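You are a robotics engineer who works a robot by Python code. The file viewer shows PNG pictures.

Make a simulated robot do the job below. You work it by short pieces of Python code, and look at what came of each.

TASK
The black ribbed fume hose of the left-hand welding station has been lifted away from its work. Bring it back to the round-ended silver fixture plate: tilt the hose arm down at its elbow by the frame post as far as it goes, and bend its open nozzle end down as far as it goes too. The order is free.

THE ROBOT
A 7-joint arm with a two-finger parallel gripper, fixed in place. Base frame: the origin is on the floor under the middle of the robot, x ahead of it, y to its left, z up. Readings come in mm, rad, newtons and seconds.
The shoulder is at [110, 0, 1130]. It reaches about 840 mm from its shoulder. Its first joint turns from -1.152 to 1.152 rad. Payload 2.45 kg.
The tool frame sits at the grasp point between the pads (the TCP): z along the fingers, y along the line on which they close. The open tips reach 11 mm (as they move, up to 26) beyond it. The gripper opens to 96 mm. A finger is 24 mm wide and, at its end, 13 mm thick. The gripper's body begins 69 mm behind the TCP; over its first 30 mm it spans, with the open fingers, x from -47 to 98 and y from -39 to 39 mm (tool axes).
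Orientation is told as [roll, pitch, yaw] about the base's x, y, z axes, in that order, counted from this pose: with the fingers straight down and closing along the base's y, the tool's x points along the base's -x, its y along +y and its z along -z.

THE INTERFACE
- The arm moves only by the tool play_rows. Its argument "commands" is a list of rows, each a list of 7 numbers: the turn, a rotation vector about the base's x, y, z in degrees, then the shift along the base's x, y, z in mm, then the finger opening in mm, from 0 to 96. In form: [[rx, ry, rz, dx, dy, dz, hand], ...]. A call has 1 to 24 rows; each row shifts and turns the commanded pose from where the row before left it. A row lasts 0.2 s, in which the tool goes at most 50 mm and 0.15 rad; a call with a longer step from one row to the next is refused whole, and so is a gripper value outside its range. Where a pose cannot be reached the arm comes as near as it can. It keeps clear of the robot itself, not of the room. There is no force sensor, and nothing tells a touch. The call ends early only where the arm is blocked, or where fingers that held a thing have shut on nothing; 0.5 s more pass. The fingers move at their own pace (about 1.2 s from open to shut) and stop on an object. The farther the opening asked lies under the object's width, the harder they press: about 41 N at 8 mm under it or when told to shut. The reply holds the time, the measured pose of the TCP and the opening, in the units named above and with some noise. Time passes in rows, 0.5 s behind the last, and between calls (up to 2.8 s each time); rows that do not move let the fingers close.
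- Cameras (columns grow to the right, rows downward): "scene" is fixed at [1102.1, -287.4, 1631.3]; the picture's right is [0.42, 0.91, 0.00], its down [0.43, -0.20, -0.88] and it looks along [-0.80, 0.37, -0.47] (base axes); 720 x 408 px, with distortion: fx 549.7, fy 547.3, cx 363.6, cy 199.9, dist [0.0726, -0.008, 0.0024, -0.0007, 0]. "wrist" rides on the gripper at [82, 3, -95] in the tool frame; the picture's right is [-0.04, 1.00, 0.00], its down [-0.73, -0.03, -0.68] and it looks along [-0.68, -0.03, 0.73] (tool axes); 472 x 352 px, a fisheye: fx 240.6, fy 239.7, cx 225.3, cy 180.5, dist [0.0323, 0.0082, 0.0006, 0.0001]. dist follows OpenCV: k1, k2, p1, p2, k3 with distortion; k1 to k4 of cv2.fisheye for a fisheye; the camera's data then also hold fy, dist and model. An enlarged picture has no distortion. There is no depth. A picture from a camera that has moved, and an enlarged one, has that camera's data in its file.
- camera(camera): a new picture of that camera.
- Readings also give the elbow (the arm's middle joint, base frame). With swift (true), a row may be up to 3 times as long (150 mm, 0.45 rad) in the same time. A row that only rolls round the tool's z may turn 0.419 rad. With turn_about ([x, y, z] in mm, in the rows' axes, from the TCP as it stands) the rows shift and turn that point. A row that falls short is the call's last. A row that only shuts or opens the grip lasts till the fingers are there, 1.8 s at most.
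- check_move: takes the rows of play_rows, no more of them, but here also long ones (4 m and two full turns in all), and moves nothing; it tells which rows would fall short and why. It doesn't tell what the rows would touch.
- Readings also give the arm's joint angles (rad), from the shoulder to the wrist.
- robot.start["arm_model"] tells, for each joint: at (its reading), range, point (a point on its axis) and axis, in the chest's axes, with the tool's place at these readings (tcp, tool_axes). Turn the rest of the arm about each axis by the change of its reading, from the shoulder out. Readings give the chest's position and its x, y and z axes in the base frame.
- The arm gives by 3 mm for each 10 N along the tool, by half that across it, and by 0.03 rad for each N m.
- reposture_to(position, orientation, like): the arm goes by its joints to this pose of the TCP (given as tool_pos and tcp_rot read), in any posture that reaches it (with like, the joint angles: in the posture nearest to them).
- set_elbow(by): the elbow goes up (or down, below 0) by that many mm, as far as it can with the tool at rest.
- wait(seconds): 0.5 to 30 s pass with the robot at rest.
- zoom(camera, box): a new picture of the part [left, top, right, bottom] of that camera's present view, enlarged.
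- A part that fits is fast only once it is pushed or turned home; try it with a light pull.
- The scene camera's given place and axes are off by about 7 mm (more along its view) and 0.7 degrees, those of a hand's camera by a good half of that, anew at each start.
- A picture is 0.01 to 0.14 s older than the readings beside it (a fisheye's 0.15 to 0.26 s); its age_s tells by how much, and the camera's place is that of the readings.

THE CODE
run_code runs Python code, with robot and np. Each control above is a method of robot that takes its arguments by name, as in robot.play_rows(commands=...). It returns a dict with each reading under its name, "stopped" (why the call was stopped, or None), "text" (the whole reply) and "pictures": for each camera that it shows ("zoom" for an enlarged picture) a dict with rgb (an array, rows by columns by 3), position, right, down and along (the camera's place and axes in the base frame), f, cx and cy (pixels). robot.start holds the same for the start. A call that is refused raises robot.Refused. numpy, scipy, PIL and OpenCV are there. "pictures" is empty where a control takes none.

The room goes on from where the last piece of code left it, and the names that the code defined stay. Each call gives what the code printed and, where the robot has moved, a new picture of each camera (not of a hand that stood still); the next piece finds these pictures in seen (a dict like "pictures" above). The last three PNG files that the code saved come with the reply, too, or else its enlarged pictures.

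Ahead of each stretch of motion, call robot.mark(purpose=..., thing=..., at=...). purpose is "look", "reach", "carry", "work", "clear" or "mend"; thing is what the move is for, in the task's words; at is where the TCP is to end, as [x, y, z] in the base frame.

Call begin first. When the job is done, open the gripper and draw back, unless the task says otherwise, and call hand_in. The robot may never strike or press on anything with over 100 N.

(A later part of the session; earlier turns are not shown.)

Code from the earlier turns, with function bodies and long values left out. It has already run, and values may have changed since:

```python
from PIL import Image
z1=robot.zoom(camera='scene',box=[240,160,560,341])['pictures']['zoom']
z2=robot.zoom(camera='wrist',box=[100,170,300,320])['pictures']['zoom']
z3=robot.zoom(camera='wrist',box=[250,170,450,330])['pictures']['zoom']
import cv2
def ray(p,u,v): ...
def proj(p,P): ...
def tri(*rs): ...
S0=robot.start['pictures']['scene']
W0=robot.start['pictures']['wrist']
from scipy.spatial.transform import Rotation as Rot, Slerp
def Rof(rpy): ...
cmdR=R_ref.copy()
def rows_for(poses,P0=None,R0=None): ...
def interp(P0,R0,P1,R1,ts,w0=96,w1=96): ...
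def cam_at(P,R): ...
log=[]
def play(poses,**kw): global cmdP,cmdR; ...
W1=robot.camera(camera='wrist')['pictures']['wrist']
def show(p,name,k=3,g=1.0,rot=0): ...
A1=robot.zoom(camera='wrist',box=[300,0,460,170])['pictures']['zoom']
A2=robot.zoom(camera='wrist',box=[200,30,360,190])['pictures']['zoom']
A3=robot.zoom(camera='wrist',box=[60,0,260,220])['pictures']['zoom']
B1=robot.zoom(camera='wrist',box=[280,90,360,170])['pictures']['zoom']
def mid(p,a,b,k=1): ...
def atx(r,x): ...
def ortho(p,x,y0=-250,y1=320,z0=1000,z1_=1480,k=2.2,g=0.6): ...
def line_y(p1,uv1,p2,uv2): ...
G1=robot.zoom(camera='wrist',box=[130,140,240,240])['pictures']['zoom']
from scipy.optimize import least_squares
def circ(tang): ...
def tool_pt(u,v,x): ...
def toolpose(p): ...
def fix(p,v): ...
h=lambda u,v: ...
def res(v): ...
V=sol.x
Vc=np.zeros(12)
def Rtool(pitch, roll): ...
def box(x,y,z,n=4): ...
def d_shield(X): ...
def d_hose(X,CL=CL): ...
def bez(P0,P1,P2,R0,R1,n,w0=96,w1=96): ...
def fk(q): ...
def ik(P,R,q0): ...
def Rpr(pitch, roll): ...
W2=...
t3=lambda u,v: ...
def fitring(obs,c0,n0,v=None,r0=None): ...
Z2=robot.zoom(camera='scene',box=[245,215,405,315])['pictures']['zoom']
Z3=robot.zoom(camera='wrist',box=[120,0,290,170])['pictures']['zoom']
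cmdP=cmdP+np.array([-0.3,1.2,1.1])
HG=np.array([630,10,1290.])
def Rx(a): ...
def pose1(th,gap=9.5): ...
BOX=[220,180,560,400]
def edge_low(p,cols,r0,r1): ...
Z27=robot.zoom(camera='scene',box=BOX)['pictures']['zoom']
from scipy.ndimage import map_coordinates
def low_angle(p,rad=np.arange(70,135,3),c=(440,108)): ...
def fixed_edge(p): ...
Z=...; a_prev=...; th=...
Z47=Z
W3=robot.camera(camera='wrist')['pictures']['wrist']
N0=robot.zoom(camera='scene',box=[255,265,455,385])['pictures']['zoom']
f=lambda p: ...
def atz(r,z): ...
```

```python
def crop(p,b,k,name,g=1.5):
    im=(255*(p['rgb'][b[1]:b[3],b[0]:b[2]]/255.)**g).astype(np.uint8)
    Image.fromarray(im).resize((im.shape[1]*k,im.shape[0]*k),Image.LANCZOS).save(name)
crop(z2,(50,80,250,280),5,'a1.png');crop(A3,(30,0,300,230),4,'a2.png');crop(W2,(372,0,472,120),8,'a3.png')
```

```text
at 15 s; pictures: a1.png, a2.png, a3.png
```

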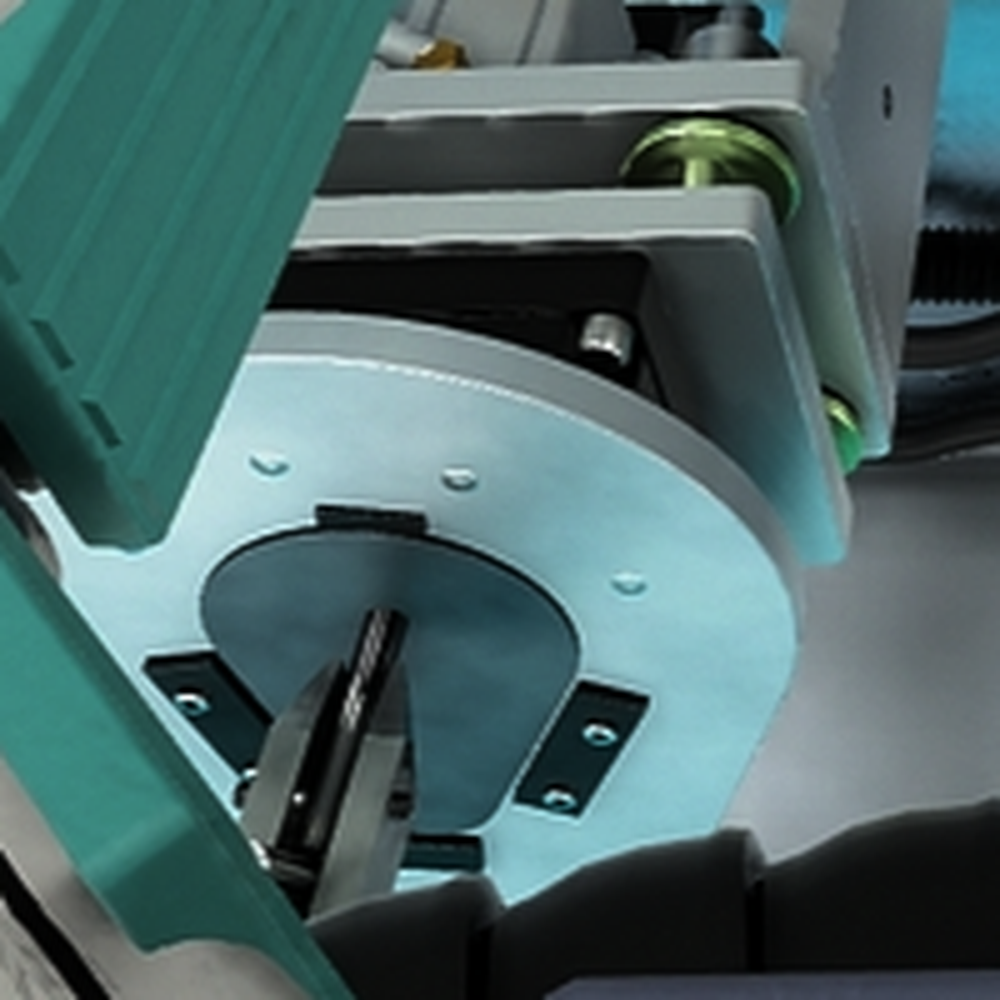

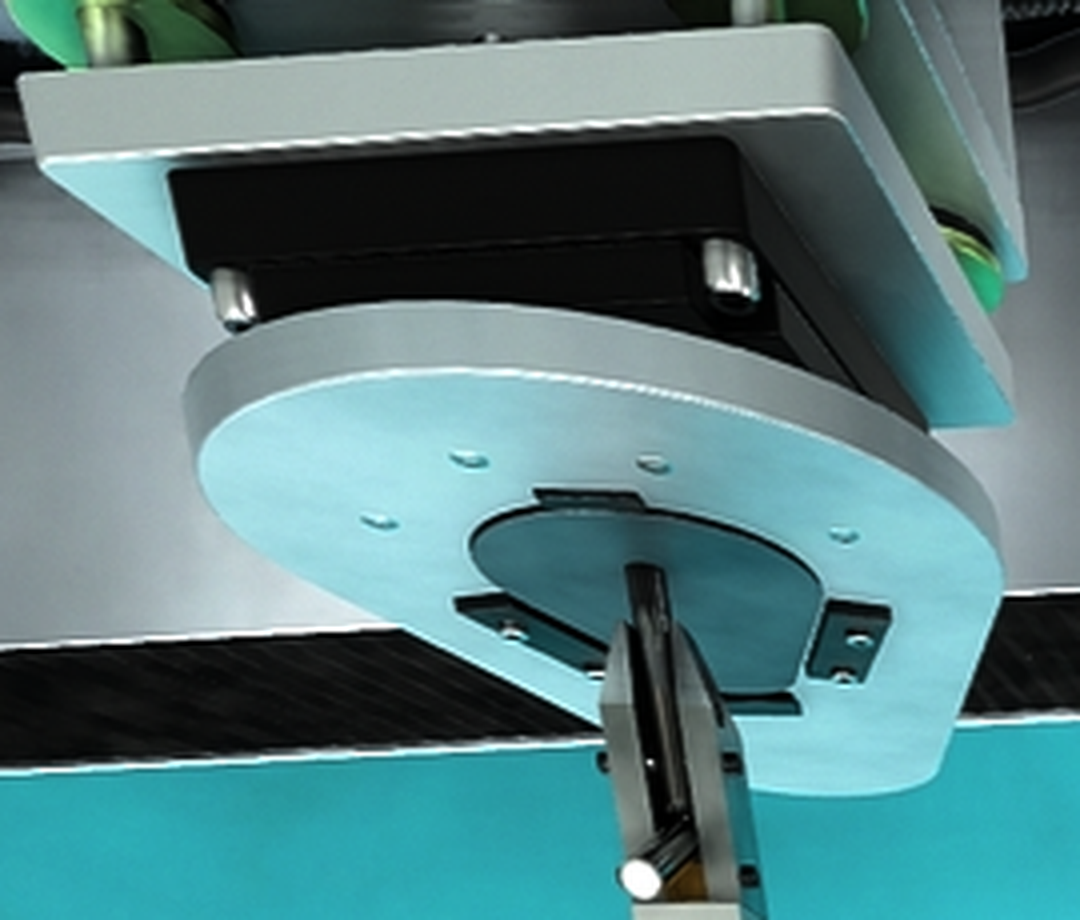

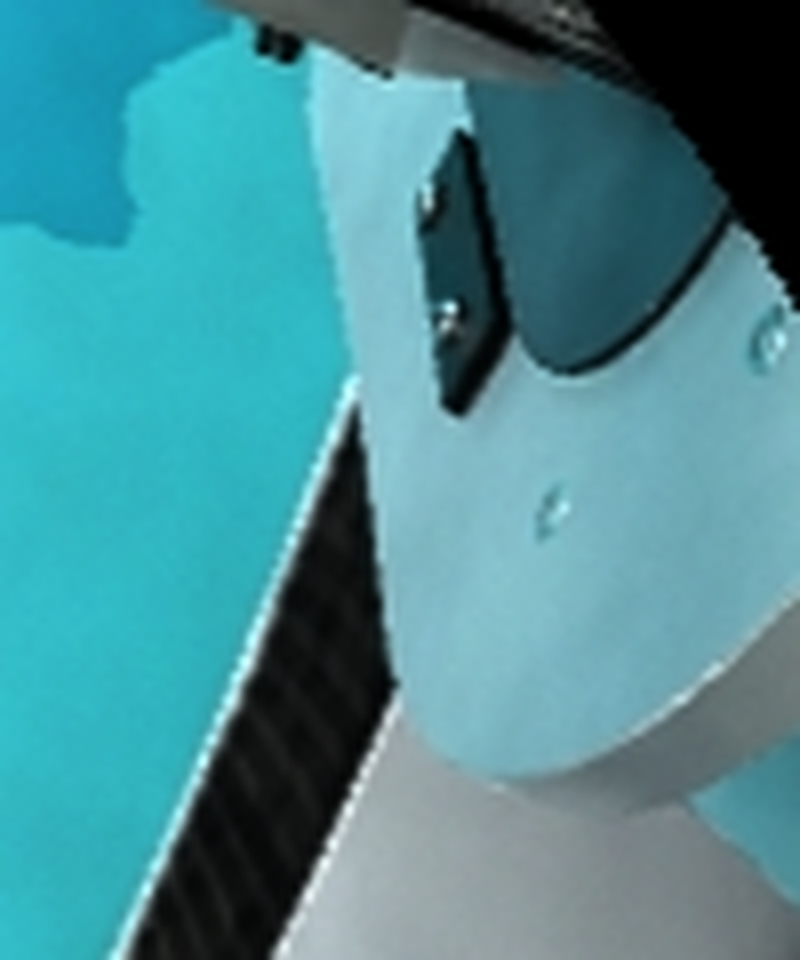

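```python
cz=lambda u,v:(50+(u+.5)/5-.5,80+(v+.5)/5-.5);ca=lambda u,v:(30+(u+.5)/4-.5,(v+.5)/4-.5);cw=lambda u,v:(372+(u+.5)/8-.5,(v+.5)/8-.5)
OB=dict(screw1=[(z2,cz(599,734)),(A3,ca(858,640)),(W2,cw(448,318))],screw2=[(z2,cz(558,799)),(A3,ca(843,677)),(W2,cw(428,203))],
holeR=[(z2,cz(629,582)),(A3,ca(844,535)),(W2,cw(554,511))],holeM=[(z2,cz(459,477)),(A3,ca(653,463)),(W2,cw(770,342))],holeL=[(z2,cz(269,462)),(A3,ca(469,459))],
screwL=[(z2,cz(190,704)),(A3,ca(513,633))],corner=[(z2,cz(755,234)),(A3,ca(840,114))],corner2=[(z2,cz(845,562)),(A3,ca(1015,422))],bolt0=[(z2,cz(606,355)),(A3,ca(733,296))],
box=[(A2,h(594,413)),(W2,t3(711,777)),(z3,(78,202))],bolt=[(G1,h(599,607)),(Z3,h(146,543))],
ef=[(A2,h(780,257)),(z3,(102,163))],green=[(A2,h(744,103)),(z3,(89,146)),(W3,t3(1090,898))],es=[(A2,h(768,265)),(z1,(562,198)),(z3,(100.5,162.5))],
box2=[(A1,h(174,605)),(z3,(60,133)),(W3,t3(1147,822))],pb=[(B1,h(325,238)),(W3,t3(835,795))])
frames=[W0,W1,W2,W3]
def fx(p,v):
    q=fix(p,v)
    for i,F in enumerate(frames):
        if np.linalg.norm(F['position']-p['position'])<0.5:
            e=v[12+6*i:18+6*i];dR=Rot.from_rotvec(e[3:]).as_matrix();q['position']=q['position']+e[:3]
            for k in('right','down','along'): q[k]=dR@q[k]
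    return q
def mpose(r): return np.array(r['tool_pos']),Rof(r['tcp_rot'])
tips=[(Z2,mpose(log[1][2]),[(11.4,47.9,11),(-11.4,47.9,11)],[h(618,656),h(772,636)]),
(Z27,mpose(log[5][2]),[(11.4,47.9,11),(-11.4,47.9,11),(11.4,-47.9,11),(-11.4,-47.9,11)],[h(581,597),h(648,555),h(460,349),h(530,310)]),
(N0,mpose(log[-1][2]),[(11.4,47.9,11),(-11.4,47.9,11),(11.4,-47.9,11),(-11.4,-47.9,11)],[h(899,558),h(995,460),h(541,252),h(643,151)]),
(S0,mpose(robot.start),[(-14.2,-58.8,-37),(-14.2,58.8,-37)],[(283.25,114.9),(362,103.9)])]
def res2(v):
    out=list((v[:3]-V[:3])/1.5)+list((v[3:6]-V[3:6])/0.005)+list(v[6:9]/8)+list(v[9:12]/0.012)
    for i in range(4): out+=list(v[12+6*i:15+6*i]/1.5)+list(v[15+6*i:18+6*i]/0.003)
    for ob in OB.values():
        rs=[ray(fx(p,v),*u) for p,u in ob];X,_=tri(*rs)
        for o,d in rs: out+=list(np.cross(X-o,d)/0.8)
    for p,(P,R),T,U in tips:
        for t,u in zip(T,U):
            o,d=ray(fx(p,v),*u);out+=list(np.cross(P+R@np.array(t)-o,d)/1.5)
    return np.array(out)
sc=np.r_[[1]*3,[.003]*3]
sol=least_squares(res2,np.r_[V[:6],np.zeros(30)],x_scale=np.tile(sc,6));V2=sol.x;print(V2.reshape(-1,6),np.abs(sol.fun).max(),sol.cost)
PT={}
for k,ob in OB.items(): PT[k],e=tri(*[ray(fx(p,V2),*u) for p,u in ob]);print(k,PT[k],e)
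zt=np.mean([PT[k][2] for k in('holeR','holeM','holeL')])
print(zt,[atz(ray(fx(A3,V2),*ca(*u)),zt)[:2].round().tolist() for u in[(200,460),(300,388),(460,370),(620,388),(750,415),(870,460),(960,515),(1003,580)]])
```

```text
[[-3.392  2.379 -1.073  0.008  0.003  0.005]
 [-5.462 -1.619 -4.765  0.001  0.013  0.   ]
 [ 1.69  -0.141  1.345 -0.003 -0.006  0.001]
 [-0.631  0.232 -1.063 -0.001  0.005 -0.001]
 [-1.47  -0.05   0.218  0.004 -0.     0.001]
 [ 1.306  0.383 -1.176 -0.002  0.001 -0.001]] 2.2992629938945153 26.23413023322764
screw1 [ 797.568 -201.576 1142.952] [0.6, 0.4, 0.3]
screw2 [ 826.191 -218.378 1144.324] [0.5, 0.1, 0.3]
holeR [ 744.585 -183.131 1135.335] [0.6, 0.5, 0.5]
holeM [ 702.511 -210.403 1134.902] [0.5, 0.5, 0.2]
holeL [ 698.324 -251.553 1133.423] [0.5, 0.5]
screwL [ 783.144 -297.143 1141.585] [0.1, 0.1]
corner [ 684.572 -150.743 1082.63 ] [0.6, 0.6]
corner2 [ 810.599 -151.419 1086.331] [0.3, 0.3]
bolt0 [ 697.221 -183.458 1106.442] [0.0, 0.0]
box [ 634.876   91.472 1263.834] [0.7, 0.2, 0.6]
bolt [ 669.023  -84.457 1452.616] [1.0, 1.0]
ef [ 605.727  120.346 1233.905] [0.8, 0.8]
green [ 626.408  118.672 1196.609] [1.1, 0.9, 0.3]
es [ 606.023  118.496 1234.315] [1.0, 0.3, 0.9]
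box2 [ 634.888   90.408 1170.259] [0.5, 0.4, 0.4]
pb [ 685.369   99.593 1287.383] [0.5, 0.5]
1134.5533214348638 [[689.0, -308.0], [662.0, -262.0], [658.0, -226.0], [669.0, -199.0], [683.0, -178.0], [707.0, -161.0], [739.0, -150.0], [783.0, -153.0]]
at 15 s; pictures: none, as the robot has not moved
```

```python
def fitring2(obs,c0,n0,r0):
    rs=[ray(fx(p,V2),*u) for p,u in obs]
    def f(x):
        n=np.array([x[3],-np.cos(x[4]),-np.sin(x[4])]);n/=np.linalg.norm(n);a=np.cross(n,[1,0,0]);a/=np.linalg.norm(a);b=np.cross(n,a)
        th=np.linspace(0,2*np.pi,2881);X=x[:3]+x[5]*(np.outer(np.cos(th),a)+np.outer(np.sin(th),b))
        return [np.linalg.norm(np.cross(X-o,d),axis=1).min() for o,d in rs]+[(x[5]-r0)*0.5]
    s=least_squares(f,np.r_[c0,n0,r0],x_scale=[1,1,1,.03,.03,1],jac='3-point');return s.x,np.abs(s.fun).max()
m1=fitring2([(N0,h(*u)) for u in[(239,405),(250,460),(283,525),(325,590),(390,683),(440,742),(470,762)]]+[(W3,t3(*u)) for u in[(222,168),(300,127),(400,87),(520,47),(660,12)]],[616,-155,1194],[-.1,.43],34)
s1=fitring2([(N0,h(*u)) for u in[(482,220),(500,272),(545,350),(600,435),(660,520),(726,598)]]+[(W3,t3(*u)) for u in[(345,470),(400,515),(480,528),(600,507),(720,445),(795,375)]],[622,-110,1212],[-.1,.46],38)
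s2=fitring2([(N0,h(*u)) for u in[(640,95),(680,160),(740,240),(800,318),(860,395),(908,455)]]+[(W3,t3(*u)) for u in[(420,615),(490,680),(580,699),(680,680),(770,625),(815,555)]],[625,-80,1230],[-.1,.5],38)
for x,e in(m1,s1,s2): print(x,np.degrees(x[3:5]),e)
for a,b in[((239,405),(470,762)),((482,220),(732,597)),((640,95),(912,452))]:
    rr,an=mid(fx(N0,V2),h(*a),h(*b));print([ (atx(rr,x).round(1),round(an*np.linalg.norm(atx(rr,x)-rr[0]),1)) for x in(615,625)])
print(cmdP,cmdR)
```

```text
[ 637.942 -153.86  1190.116   -0.041    0.494   34.699] [-2.358 28.313] 0.3496056070328528
[ 636.626 -108.639 1208.371   -0.048    0.494   38.376] [-2.772 28.297] 0.59191705611164
[ 636.498  -78.615 1226.679   -0.009    0.524   38.584] [-0.507 30.006] 0.7846052427479032
[(array([ 615. , -148.5, 1168.4]), np.float64(71.9)), (array([ 625. , -151.4, 1177.9]), np.float64(70.4))]
[(array([ 615. , -101.1, 1189.8]), np.float64(77.4)), (array([ 625. , -105. , 1198.9]), np.float64(75.8))]
[(array([ 615. ,  -68.7, 1208.2]), np.float64(77.3)), (array([ 625. ,  -73.3, 1216.9]), np.float64(75.7))]
[ 630.761  -74.946 1206.061] [[-0.019  0.138  0.99 ]
 [-0.776  0.622 -0.102]
 [-0.63  -0.771  0.095]]
at 15 s; pictures: none, as the robot has not moved
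```

```python
def Rn(a): return Rx(a+8)@Rpr(8,98)
J=np.array([636.5,-108.6,1208.6]);a0=25.5
M=np.array([637,-153.3,1189.5]);RIM=M+34.7*np.array([0,-np.sin(np.radians(a0)),np.cos(np.radians(a0))])
def cen(c,a,dep): R=Rn(a);return (np.array(c,float)+dep*R[:,2],R,96)
def pose2(ph,lift=0):
    R=Rn(31+ph);return (J+Rx(ph)@(RIM-J)+(48-lift)*R[:,1]+1*R[:,2]-1*R[:,0],R,96)
pc=[cen([634,-86,1215],35,0),cen([636,-92,1219],31,3),cen([636.5,-108.6,1209],30,5),cen([636.5,-128,1199.5],30,6),pose2(0,11),pose2(0,4)]
pd=[pose2(0),pose2(4)]
for p,R,w in pc+pd: print(p)
print(robot.check_move(commands=rows_for(pc+pd+[pose2(t) for t in range(8,48,8)]))['text'])
robot.mark(purpose='reach',thing='open nozzle end',at=pc[-1][0].tolist())
r=play(pc)
if not r['stopped'] and np.linalg.norm(np.array(r['tool_pos'])-cmdP)<3.5:
    NB=[255,265,455,400]
    N1=robot.zoom(camera='scene',box=NB)['pictures']['zoom'];show(N1,'a1.png',2,0.55)
    print(low_angle(robot.zoom(camera='scene',box=BOX)['pictures']['zoom']))
    robot.mark(purpose='work',thing='open nozzle end',at=pd[-1][0].tolist())
    r=play(pd)
    N2=robot.zoom(camera='scene',box=NB)['pictures']['zoom'];show(N2,'a2.png',2,0.55)
```

```text
[ 634.  -86. 1215.]
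[ 638.971  -92.263 1219.324]
[ 641.451 -109.028 1209.548]
[ 642.442 -128.514 1200.158]
[ 643.109 -148.638 1190.006]
[ 644.074 -145.075 1184.058]
[ 644.625 -143.039 1180.659]
[ 644.625 -141.006 1178.325]
every row is in reach
stopped None pos [ 644.8 -145.7 1184.7] err [ 0.726 -0.625  0.642] roterr [ 0.001 -0.003  0.001] w 95.7 q [-0.211, 0.592, -0.716, 2.143, -0.269, -1.283, -0.524] elbow [308.8, 23.1, 1385.2]
79.12954545454664
stopped None pos [ 645.5 -142.1 1179.4] err [ 0.875 -1.094  1.075] roterr [-0.003 -0.     0.002] w 95.7 q [-0.209, 0.586, -0.688, 2.154, -0.251, -1.272, -0.483] elbow [304.9, 23.0, 1386.5]
at 17 s; pictures: scene, wrist, a1.png, a2.png
```

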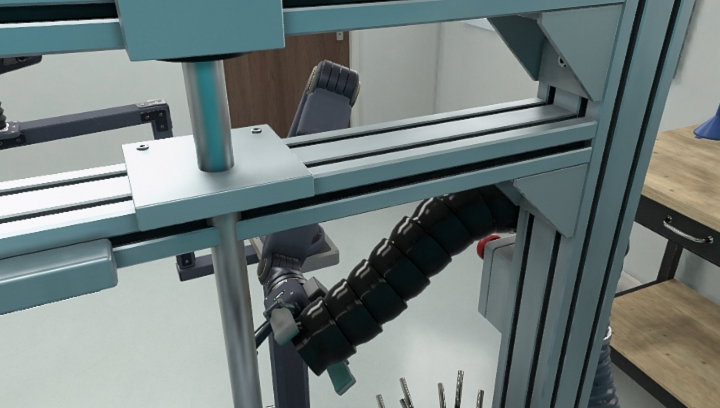

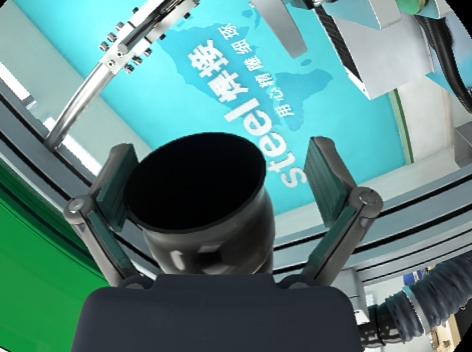

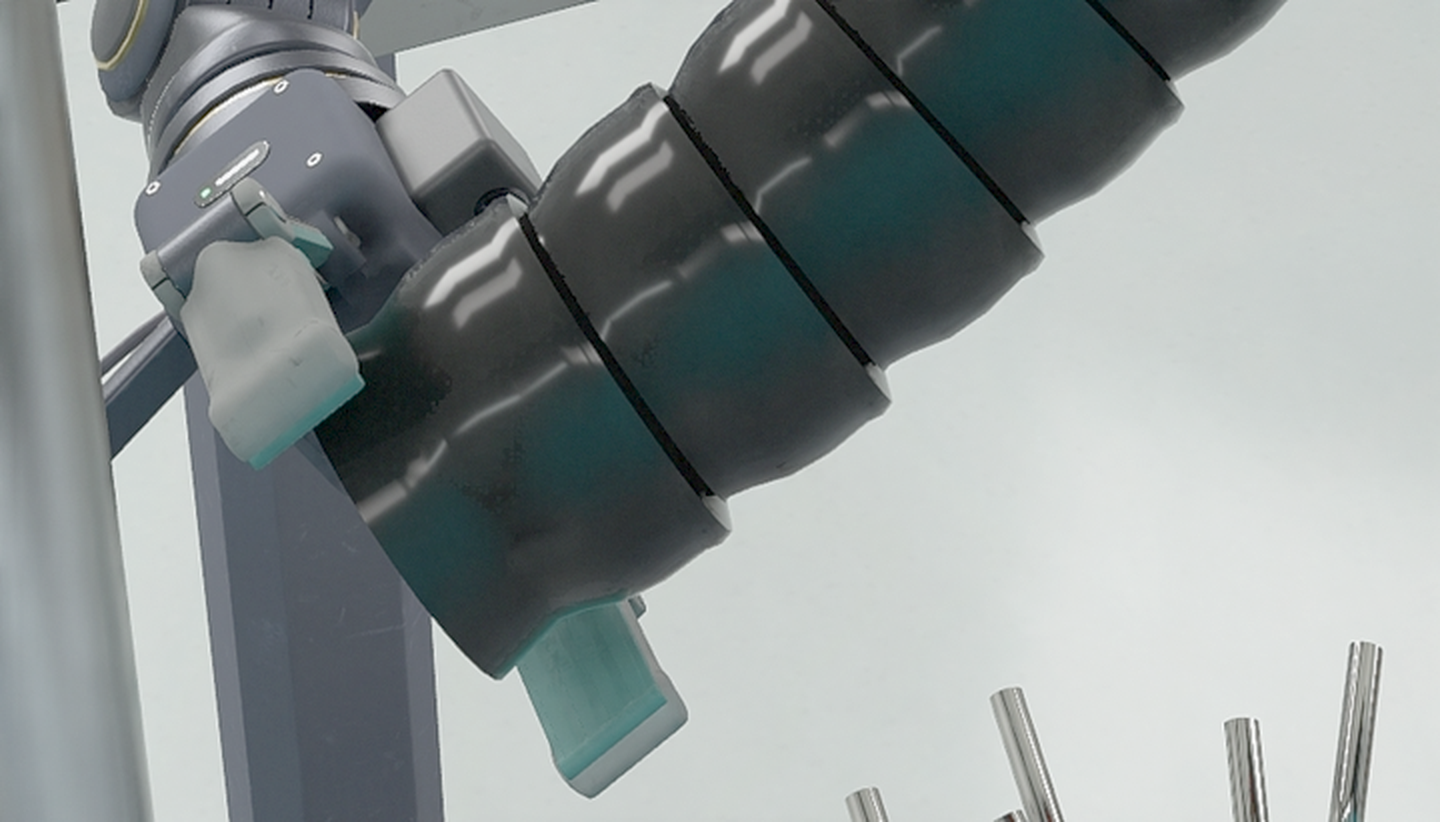

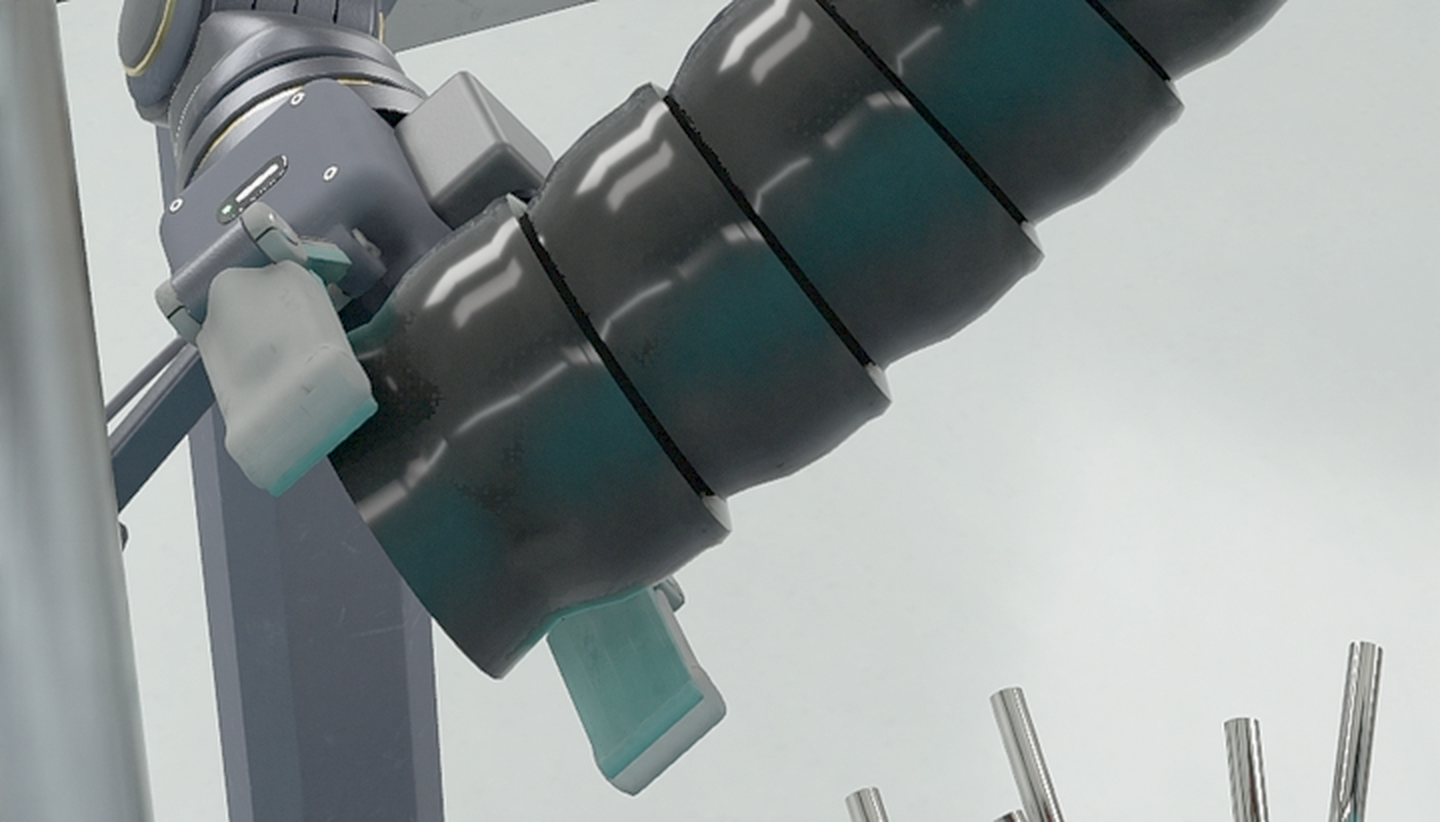

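```python
def corner(p):
    # lowest corner of the nozzle's rim in the enlarged picture
    g=cv2.GaussianBlur(p['rgb'].astype(np.float32).mean(2),(0,0),0.8)
    m=(g<48).astype(np.uint8);m[:,:228]=0;m[:,460:]=0;m[:200]=0
    m=cv2.morphologyEx(m,cv2.MORPH_OPEN,np.ones((3,3),np.uint8))
    nlab,lab=cv2.connectedComponents(m);ys,xs=np.nonzero(lab==lab[240,300]);k=ys>=ys.max()-3
    return np.array([xs[k].mean(),ys[k].mean()])
print(corner(N1),corner(N2))
ph=4;c_prev=corner(N2)
robot.mark(purpose='work',thing='open nozzle end',at=pose2(22)[0].tolist())
for i in range(4):
    ph+=4.5;r=play([pose2(ph)])
    N=robot.zoom(camera='scene',box=NB)['pictures']['zoom'];c=corner(N);d=np.linalg.norm(c-c_prev);c_prev=c
    give=-(np.array(r['tool_pos'])-cmdP)@cmdR[:,1]
    print(' ph',ph,c,'d',round(d,1),'give',round(give,1))
    if r['stopped'] or d<4 or give>5: break
show(N,'a1.png',2,0.55)
```

```text
[258.5   334.978] [246.258 335.161]
stopped None pos [ 643.9 -139.8 1179.9] err [-0.725 -1.269  4.024] roterr [-0.01   0.004  0.004] w 95.7 q [-0.202, 0.569, -0.668, 2.155, -0.25, -1.246, -0.429] elbow [302.1, 18.4, 1390.7]
 ph 8.5 [246.258 335.161] d 0.0 give 4.0
at 18 s; pictures: scene, wrist, a1.png
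```

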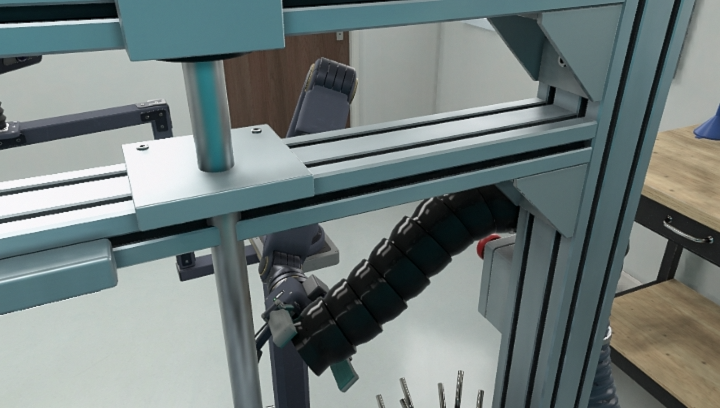

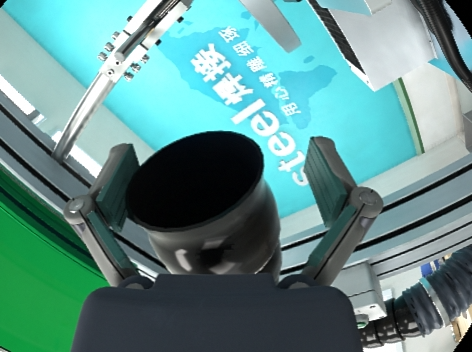

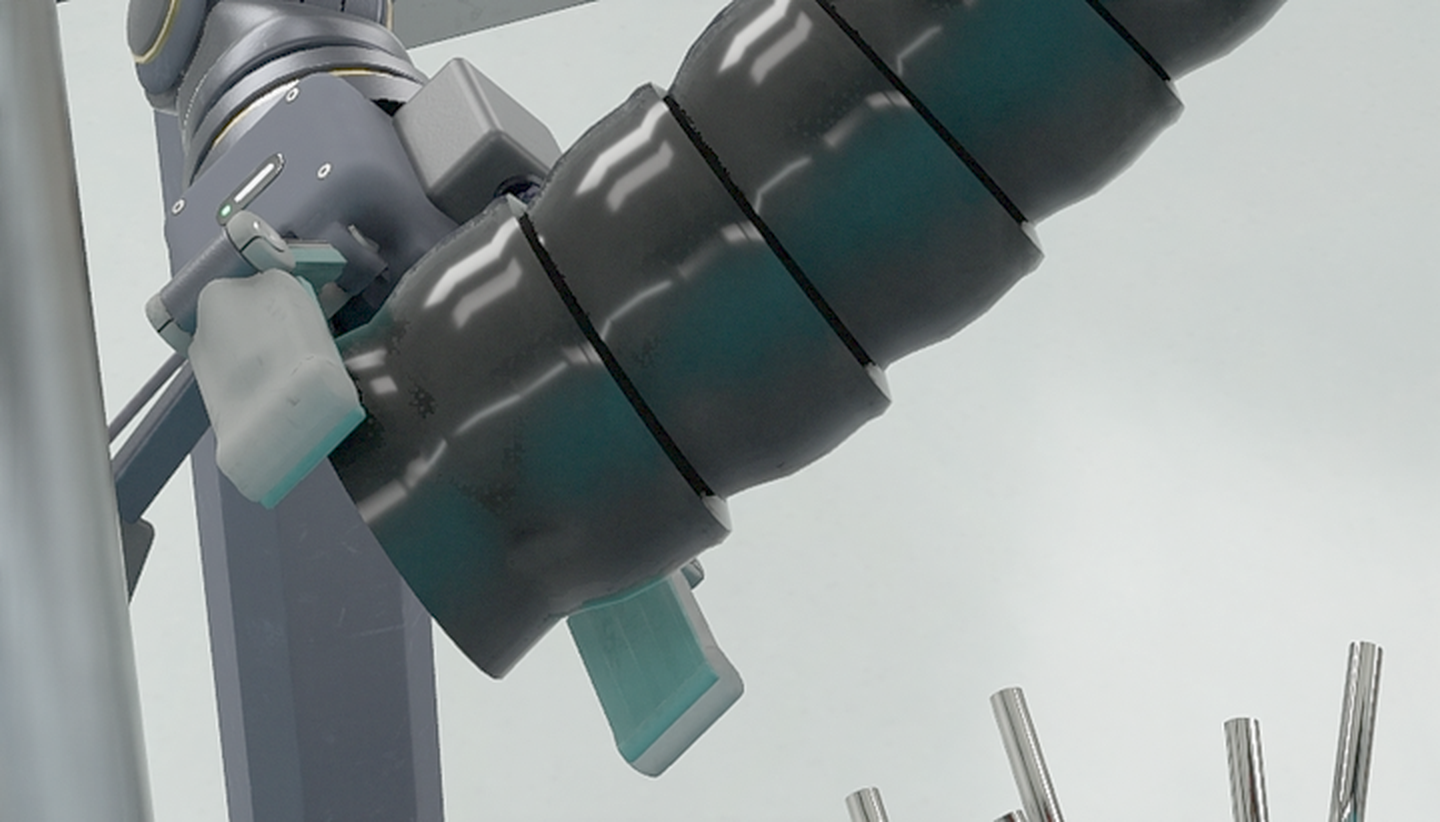

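```python
W4=robot.zoom(camera='wrist',box=[85,100,305,300])['pictures']['zoom'];show(W4,'a1.png',2,0.5)
# shape of the hose, seen by the scene camera and laid onto the hose's plane
def ortho2(p,x,rot=0,k=3.5):
    ys=np.arange(110,-220,-1/k);zs=np.arange(1380,1220,-1/k);Y,Zz=np.meshgrid(ys,zs)
    X=np.stack([np.full(Y.size,x),Y.ravel(),Zz.ravel()],1);X=HG+(X-HG)@Rx(rot).T
    uv=proj(fx(p,V2),X).astype(np.float32)
    im=cv2.remap(p['rgb'],uv[:,0].reshape(Y.shape),uv[:,1].reshape(Y.shape),cv2.INTER_CUBIC)
    return (255*(im/255.)**.55).astype(np.uint8)
for nm,p,k,prs in(('now',Z47,2,[((328,540),(453,734)),((461,440),(595,643)),((543,369),(692,566)),((626,296),(787,475)),((699,218),(873,386)),((778,135),(952,305))]),
                ('27',Z27,2,[((262,391),(339,619)),((415,327),(503,563)),((520,285),(621,508)),((617,233),(735,447)),((714,177),(839,383)),((808,119),(937,322))])):
    c=np.array([atx(mid(fx(p,V2),h(*a),h(*b))[0],634) for a,b in prs]);d=-np.diff(c,axis=0)
    print(nm,c[:,1:].round(1).tolist(),np.degrees(np.arctan2(-d[:,2],-d[:,1])).round(1),np.linalg.norm(d,axis=1).round(1))
c=np.array([atx(mid(fx(A3,V2),h(*a),h(*b))[0],626) for a,b in[((497,531),(562,700)),((588,507),(638,682)),((681,490),(716,669)),((777,479),(797,662)),((870,471),(882,660))]]);d=-np.diff(c,axis=0)
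print('start',c[:,1:].round(1).tolist(),np.degrees(np.arctan2(-d[:,2],-d[:,1])).round(1))
```

```text
now [[-154.3, 1186.9], [-108.8, 1207.5], [-78.6, 1225.7], [-48.3, 1247.1], [-21.3, 1270.1], [5.6, 1292.7]] [24.3 31.  35.2 40.5 40. ] [50.  35.3 37.1 35.5 35. ]
27 [[-177.8, 1245.6], [-129.4, 1251.0], [-93.7, 1257.2], [-58.8, 1267.2], [-24.8, 1279.2], [8.4, 1291.8]] [ 6.4  9.9 16.  19.5 20.7] [48.8 36.2 36.3 36.1 35.5]
start [[-138.7, 1307.7], [-101.6, 1300.2], [-64.6, 1295.3], [-27.1, 1293.0], [10.1, 1292.3]] [-11.4  -7.5  -3.6  -1. ]
at 18 s; pictures: a1.png
```

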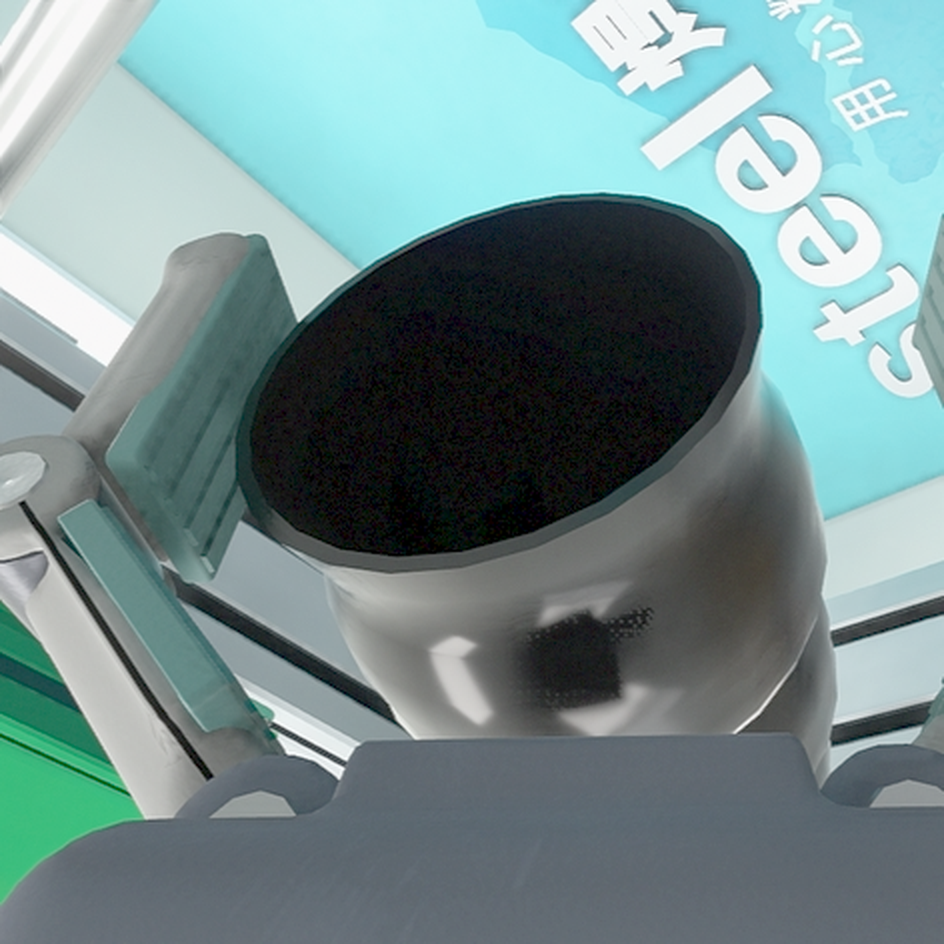

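```python
r=play([(cmdP+3*np.array([0,0.35,-0.937]),cmdR,96)])
N=robot.zoom(camera='scene',box=NB)['pictures']['zoom'];c=corner(N);d=np.linalg.norm(c-c_prev);c_prev=c
print(c,d,'give',-(np.array(r['tool_pos'])-cmdP)@cmdR)
show(N,'a1.png',2,0.55)
```

```text
stopped None pos [ 644.2 -140.  1179.7] err [-0.425 -2.519  6.635] roterr [-0.012 -0.003  0.002] w 95.7 q [-0.201, 0.574, -0.667, 2.155, -0.244, -1.255, -0.431] elbow [301.3, 22.3, 1389.8]
[246.258 335.161] 0.0 give [ 2.277  6.719 -0.462]
at 19 s; pictures: scene, wrist, a1.png
```

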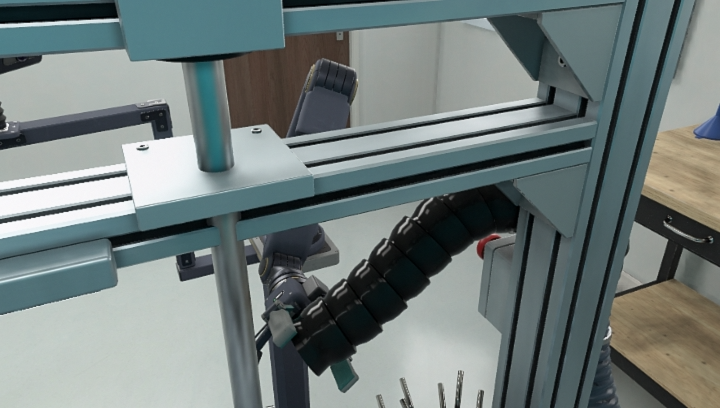

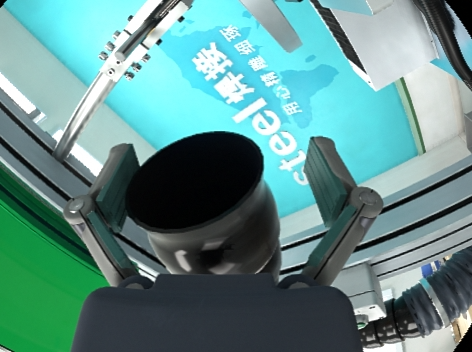

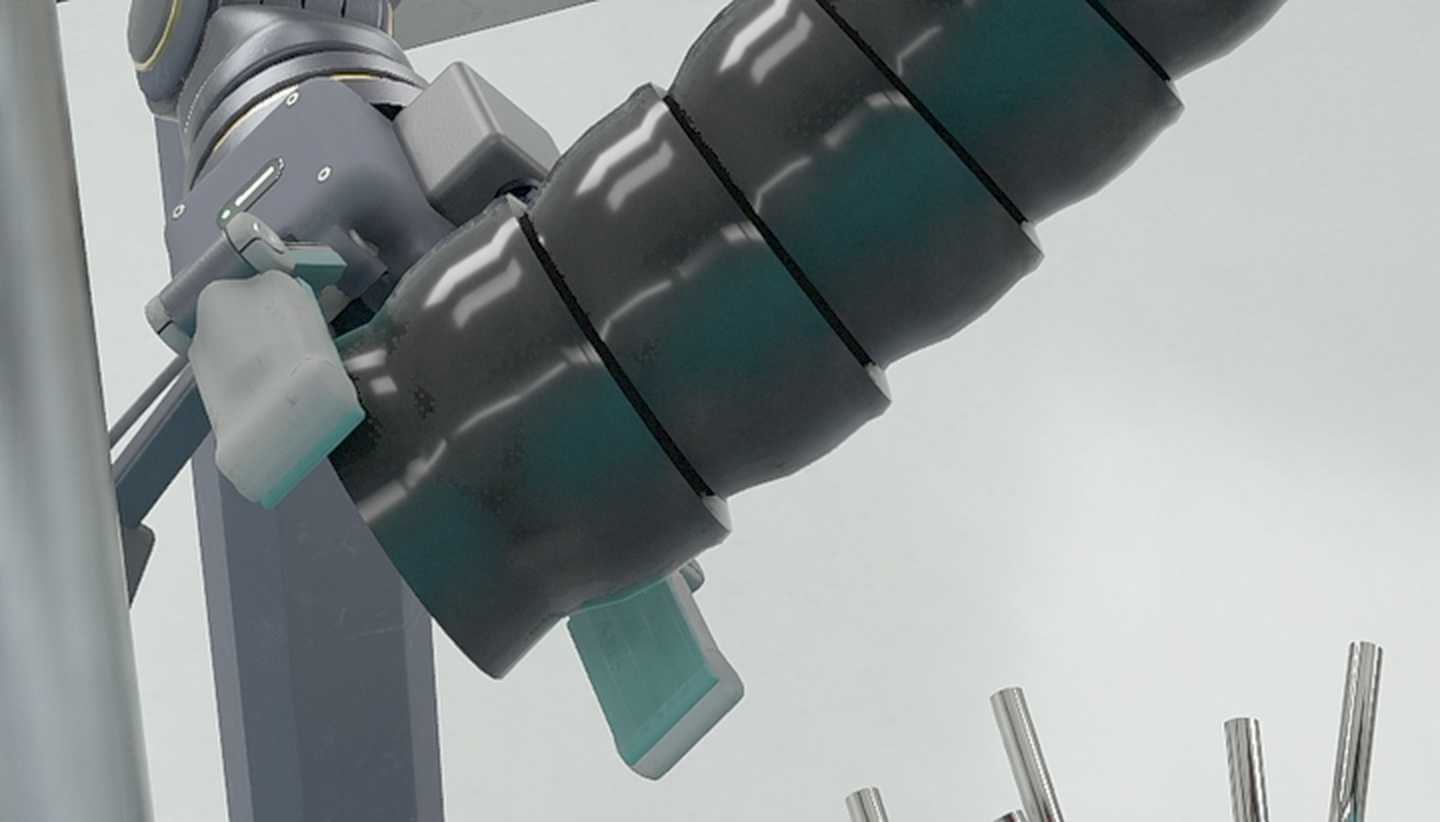

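```python
N4=N
def edge_shift(pa,pb,a,b,wid=6):
    a=np.array(a,float)/2;b=np.array(b,float)/2;t=(b-a)/np.linalg.norm(b-a);nn=np.array([-t[1],t[0]])
    S=np.linspace(0,1,40)[:,None,None]*(b-a)+a+np.arange(-wid,wid+.1,.25)[None,:,None]*nn
    out=[]
    for p in(pa,pb):
        g=p['rgb'].astype(float).mean(2);v=map_coordinates(g,[S[...,1],S[...,0]],order=1)
        lo=v[:,:4].mean();hi=v[:,-4:].mean();out.append(((v-hi)/(lo-hi)).sum(1).mean()*.25)
    return out[1]-out[0]
segs=dict(s4=((1060,212),(1160,135)),s3=((905,355),(1020,282)),s2=((745,492),(865,425)),s1=((690,560),(715,546)),mouthface=((440,628),(480,670)),s2top=((570,140),(630,95)),s3top=((680,65),(715,10)))
for nm,pp in(('N2',N2),('N4',N4)):
    print(nm,{k:round(edge_shift(N1,pp,*v),3) for k,v in segs.items()})
dd=np.abs(N4['rgb'].astype(float)-N1['rgb']).mean(2);Image.fromarray(np.clip(dd*8,0,255).astype(np.uint8)).resize((1440,822)).save('a1.png')
E1=robot.zoom(camera='scene',box=[400,160,540,260])['pictures']['zoom'];show(E1,'a2.png',2,0.5)
E2=robot.zoom(camera='scene',box=[540,200,720,408])['pictures']['zoom'];show(E2,'a3.png',2,0.6)
```

```text
N2 {'s4': np.float64(-0.06), 's3': np.float64(-0.087), 's2': np.float64(-0.099), 's1': np.float64(-0.123), 'mouthface': np.float64(-0.036), 's2top': np.float64(-0.158), 's3top': np.float64(-0.132)}
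N4 {'s4': np.float64(-0.059), 's3': np.float64(-0.087), 's2': np.float64(-0.088), 's1': np.float64(-0.392), 'mouthface': np.float64(-0.041), 's2top': np.float64(-0.169), 's3top': np.float64(-0.133)}
at 19 s; pictures: a1.png, a2.png, a3.png
```

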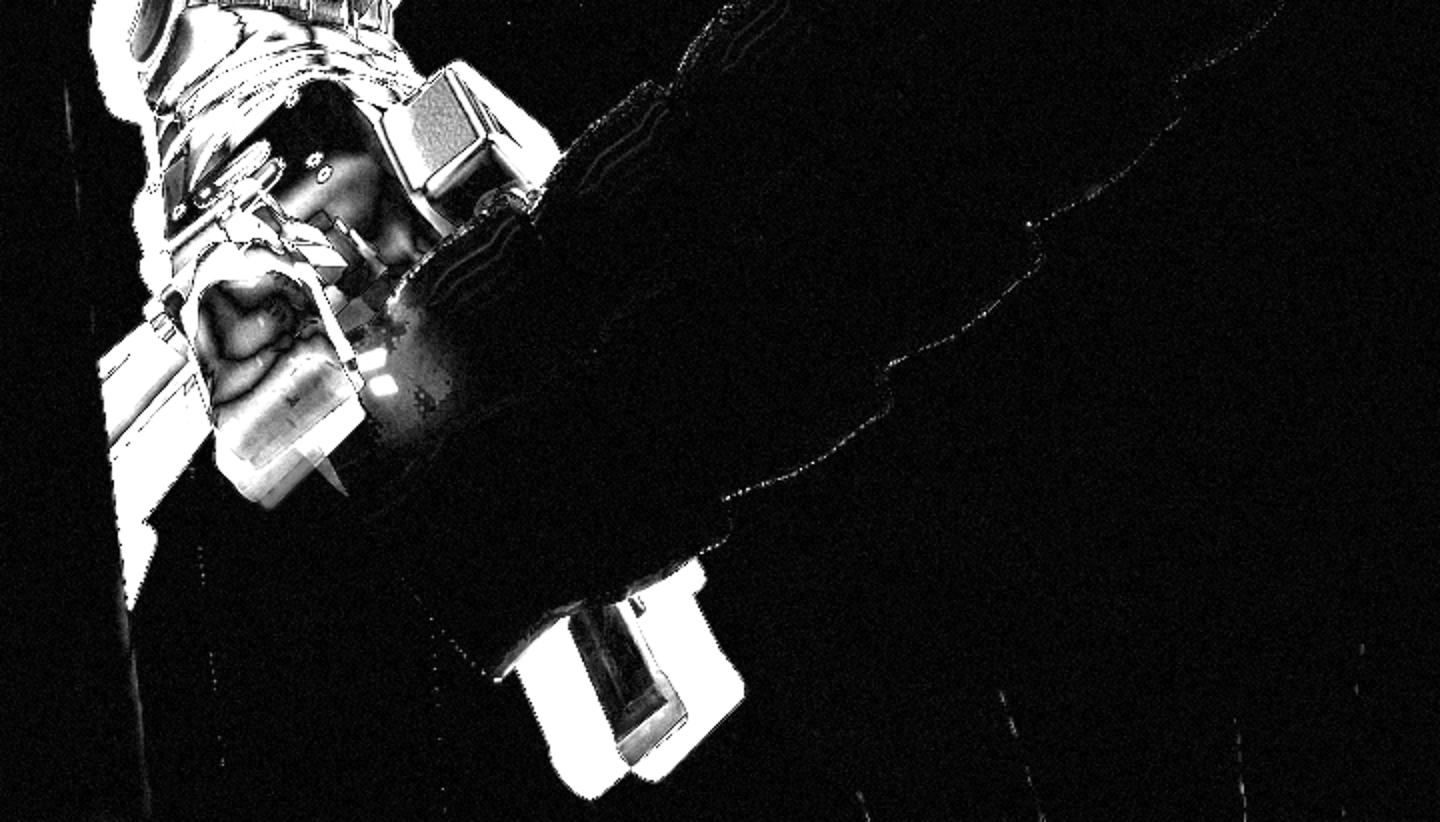

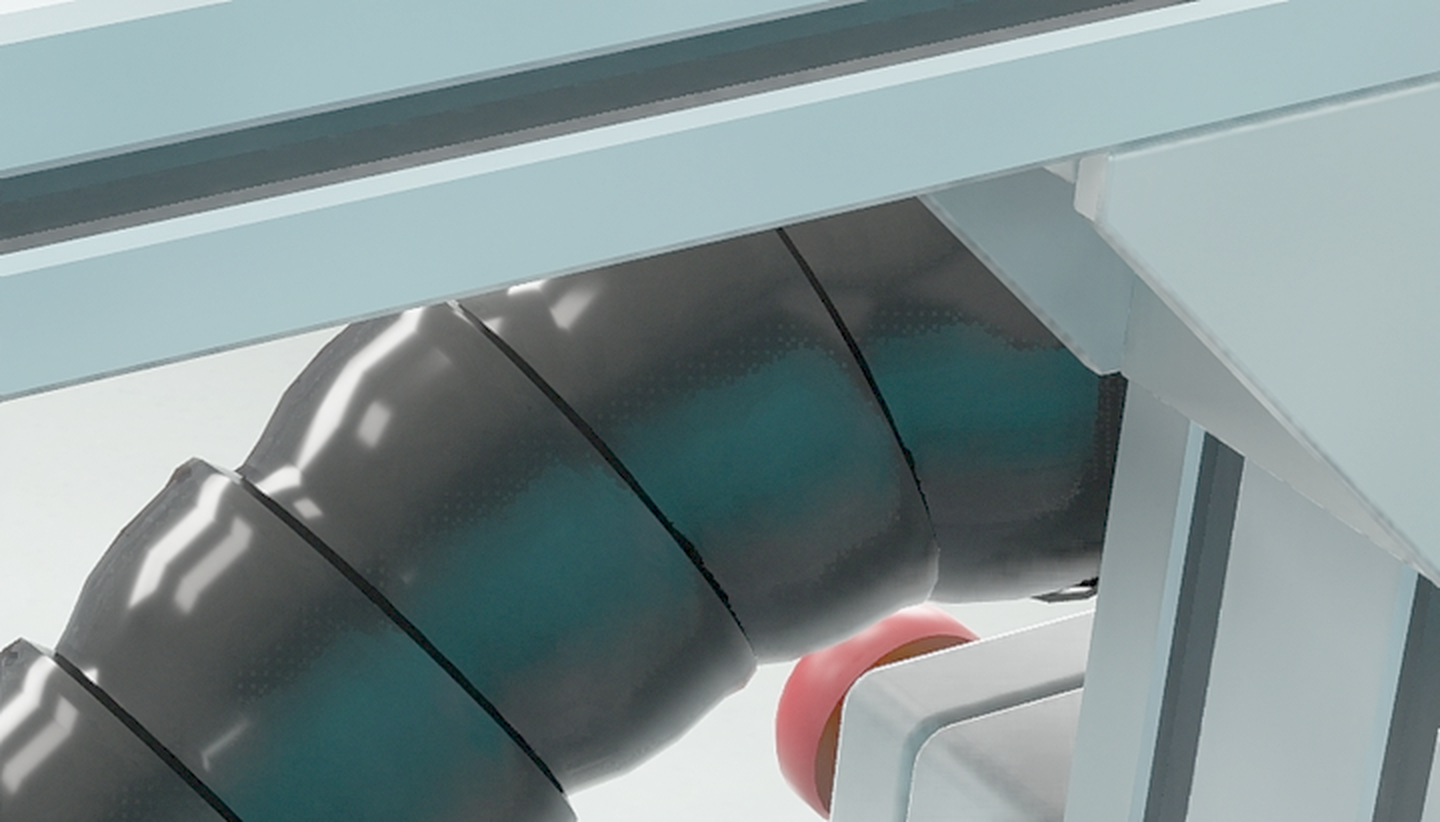

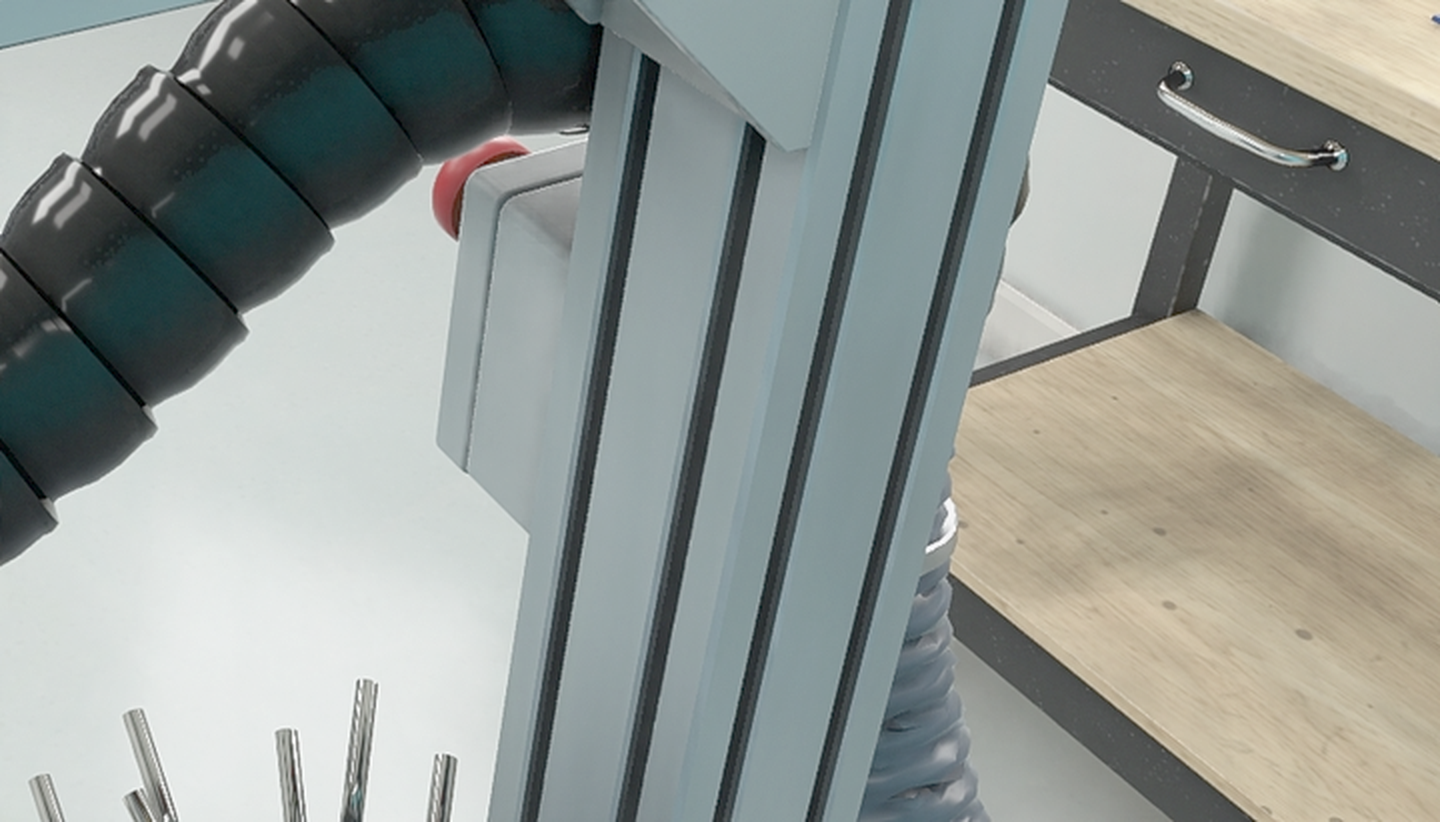

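```python
r=play([(cmdP+3*np.array([0,0.12,-0.993]),cmdR,96)])
N=robot.zoom(camera='scene',box=NB)['pictures']['zoom'];c=corner(N);d=np.linalg.norm(c-c_prev);c_prev=c
print(c,d,'give',-(np.array(r['tool_pos'])-cmdP)@cmdR)
show(N,'a1.png',2,0.55)
print({k:round(edge_shift(N4,N,*v),3) for k,v in segs.items()})
W5=robot.zoom(camera='wrist',box=[85,100,305,300])['pictures']['zoom'];show(W5,'a2.png',2,0.5)
```

```text
stopped None pos [ 645.7 -140.9 1178.5] err [ 1.075 -3.779  8.414] roterr [-0.014 -0.007 -0.002] w 95.7 q [-0.199, 0.579, -0.667, 2.154, -0.239, -1.262, -0.435] elbow [302.7, 21.4, 1388.3]
[246.576 335.121] 0.3202110903155603 give [ 2.468  8.666 -2.243]
{'s4': np.float64(0.031), 's3': np.float64(0.042), 's2': np.float64(0.049), 's1': np.float64(0.294), 'mouthface': np.float64(0.027), 's2top': np.float64(0.051), 's3top': np.float64(0.072)}
at 20 s; pictures: scene, wrist, a1.png, a2.png
```

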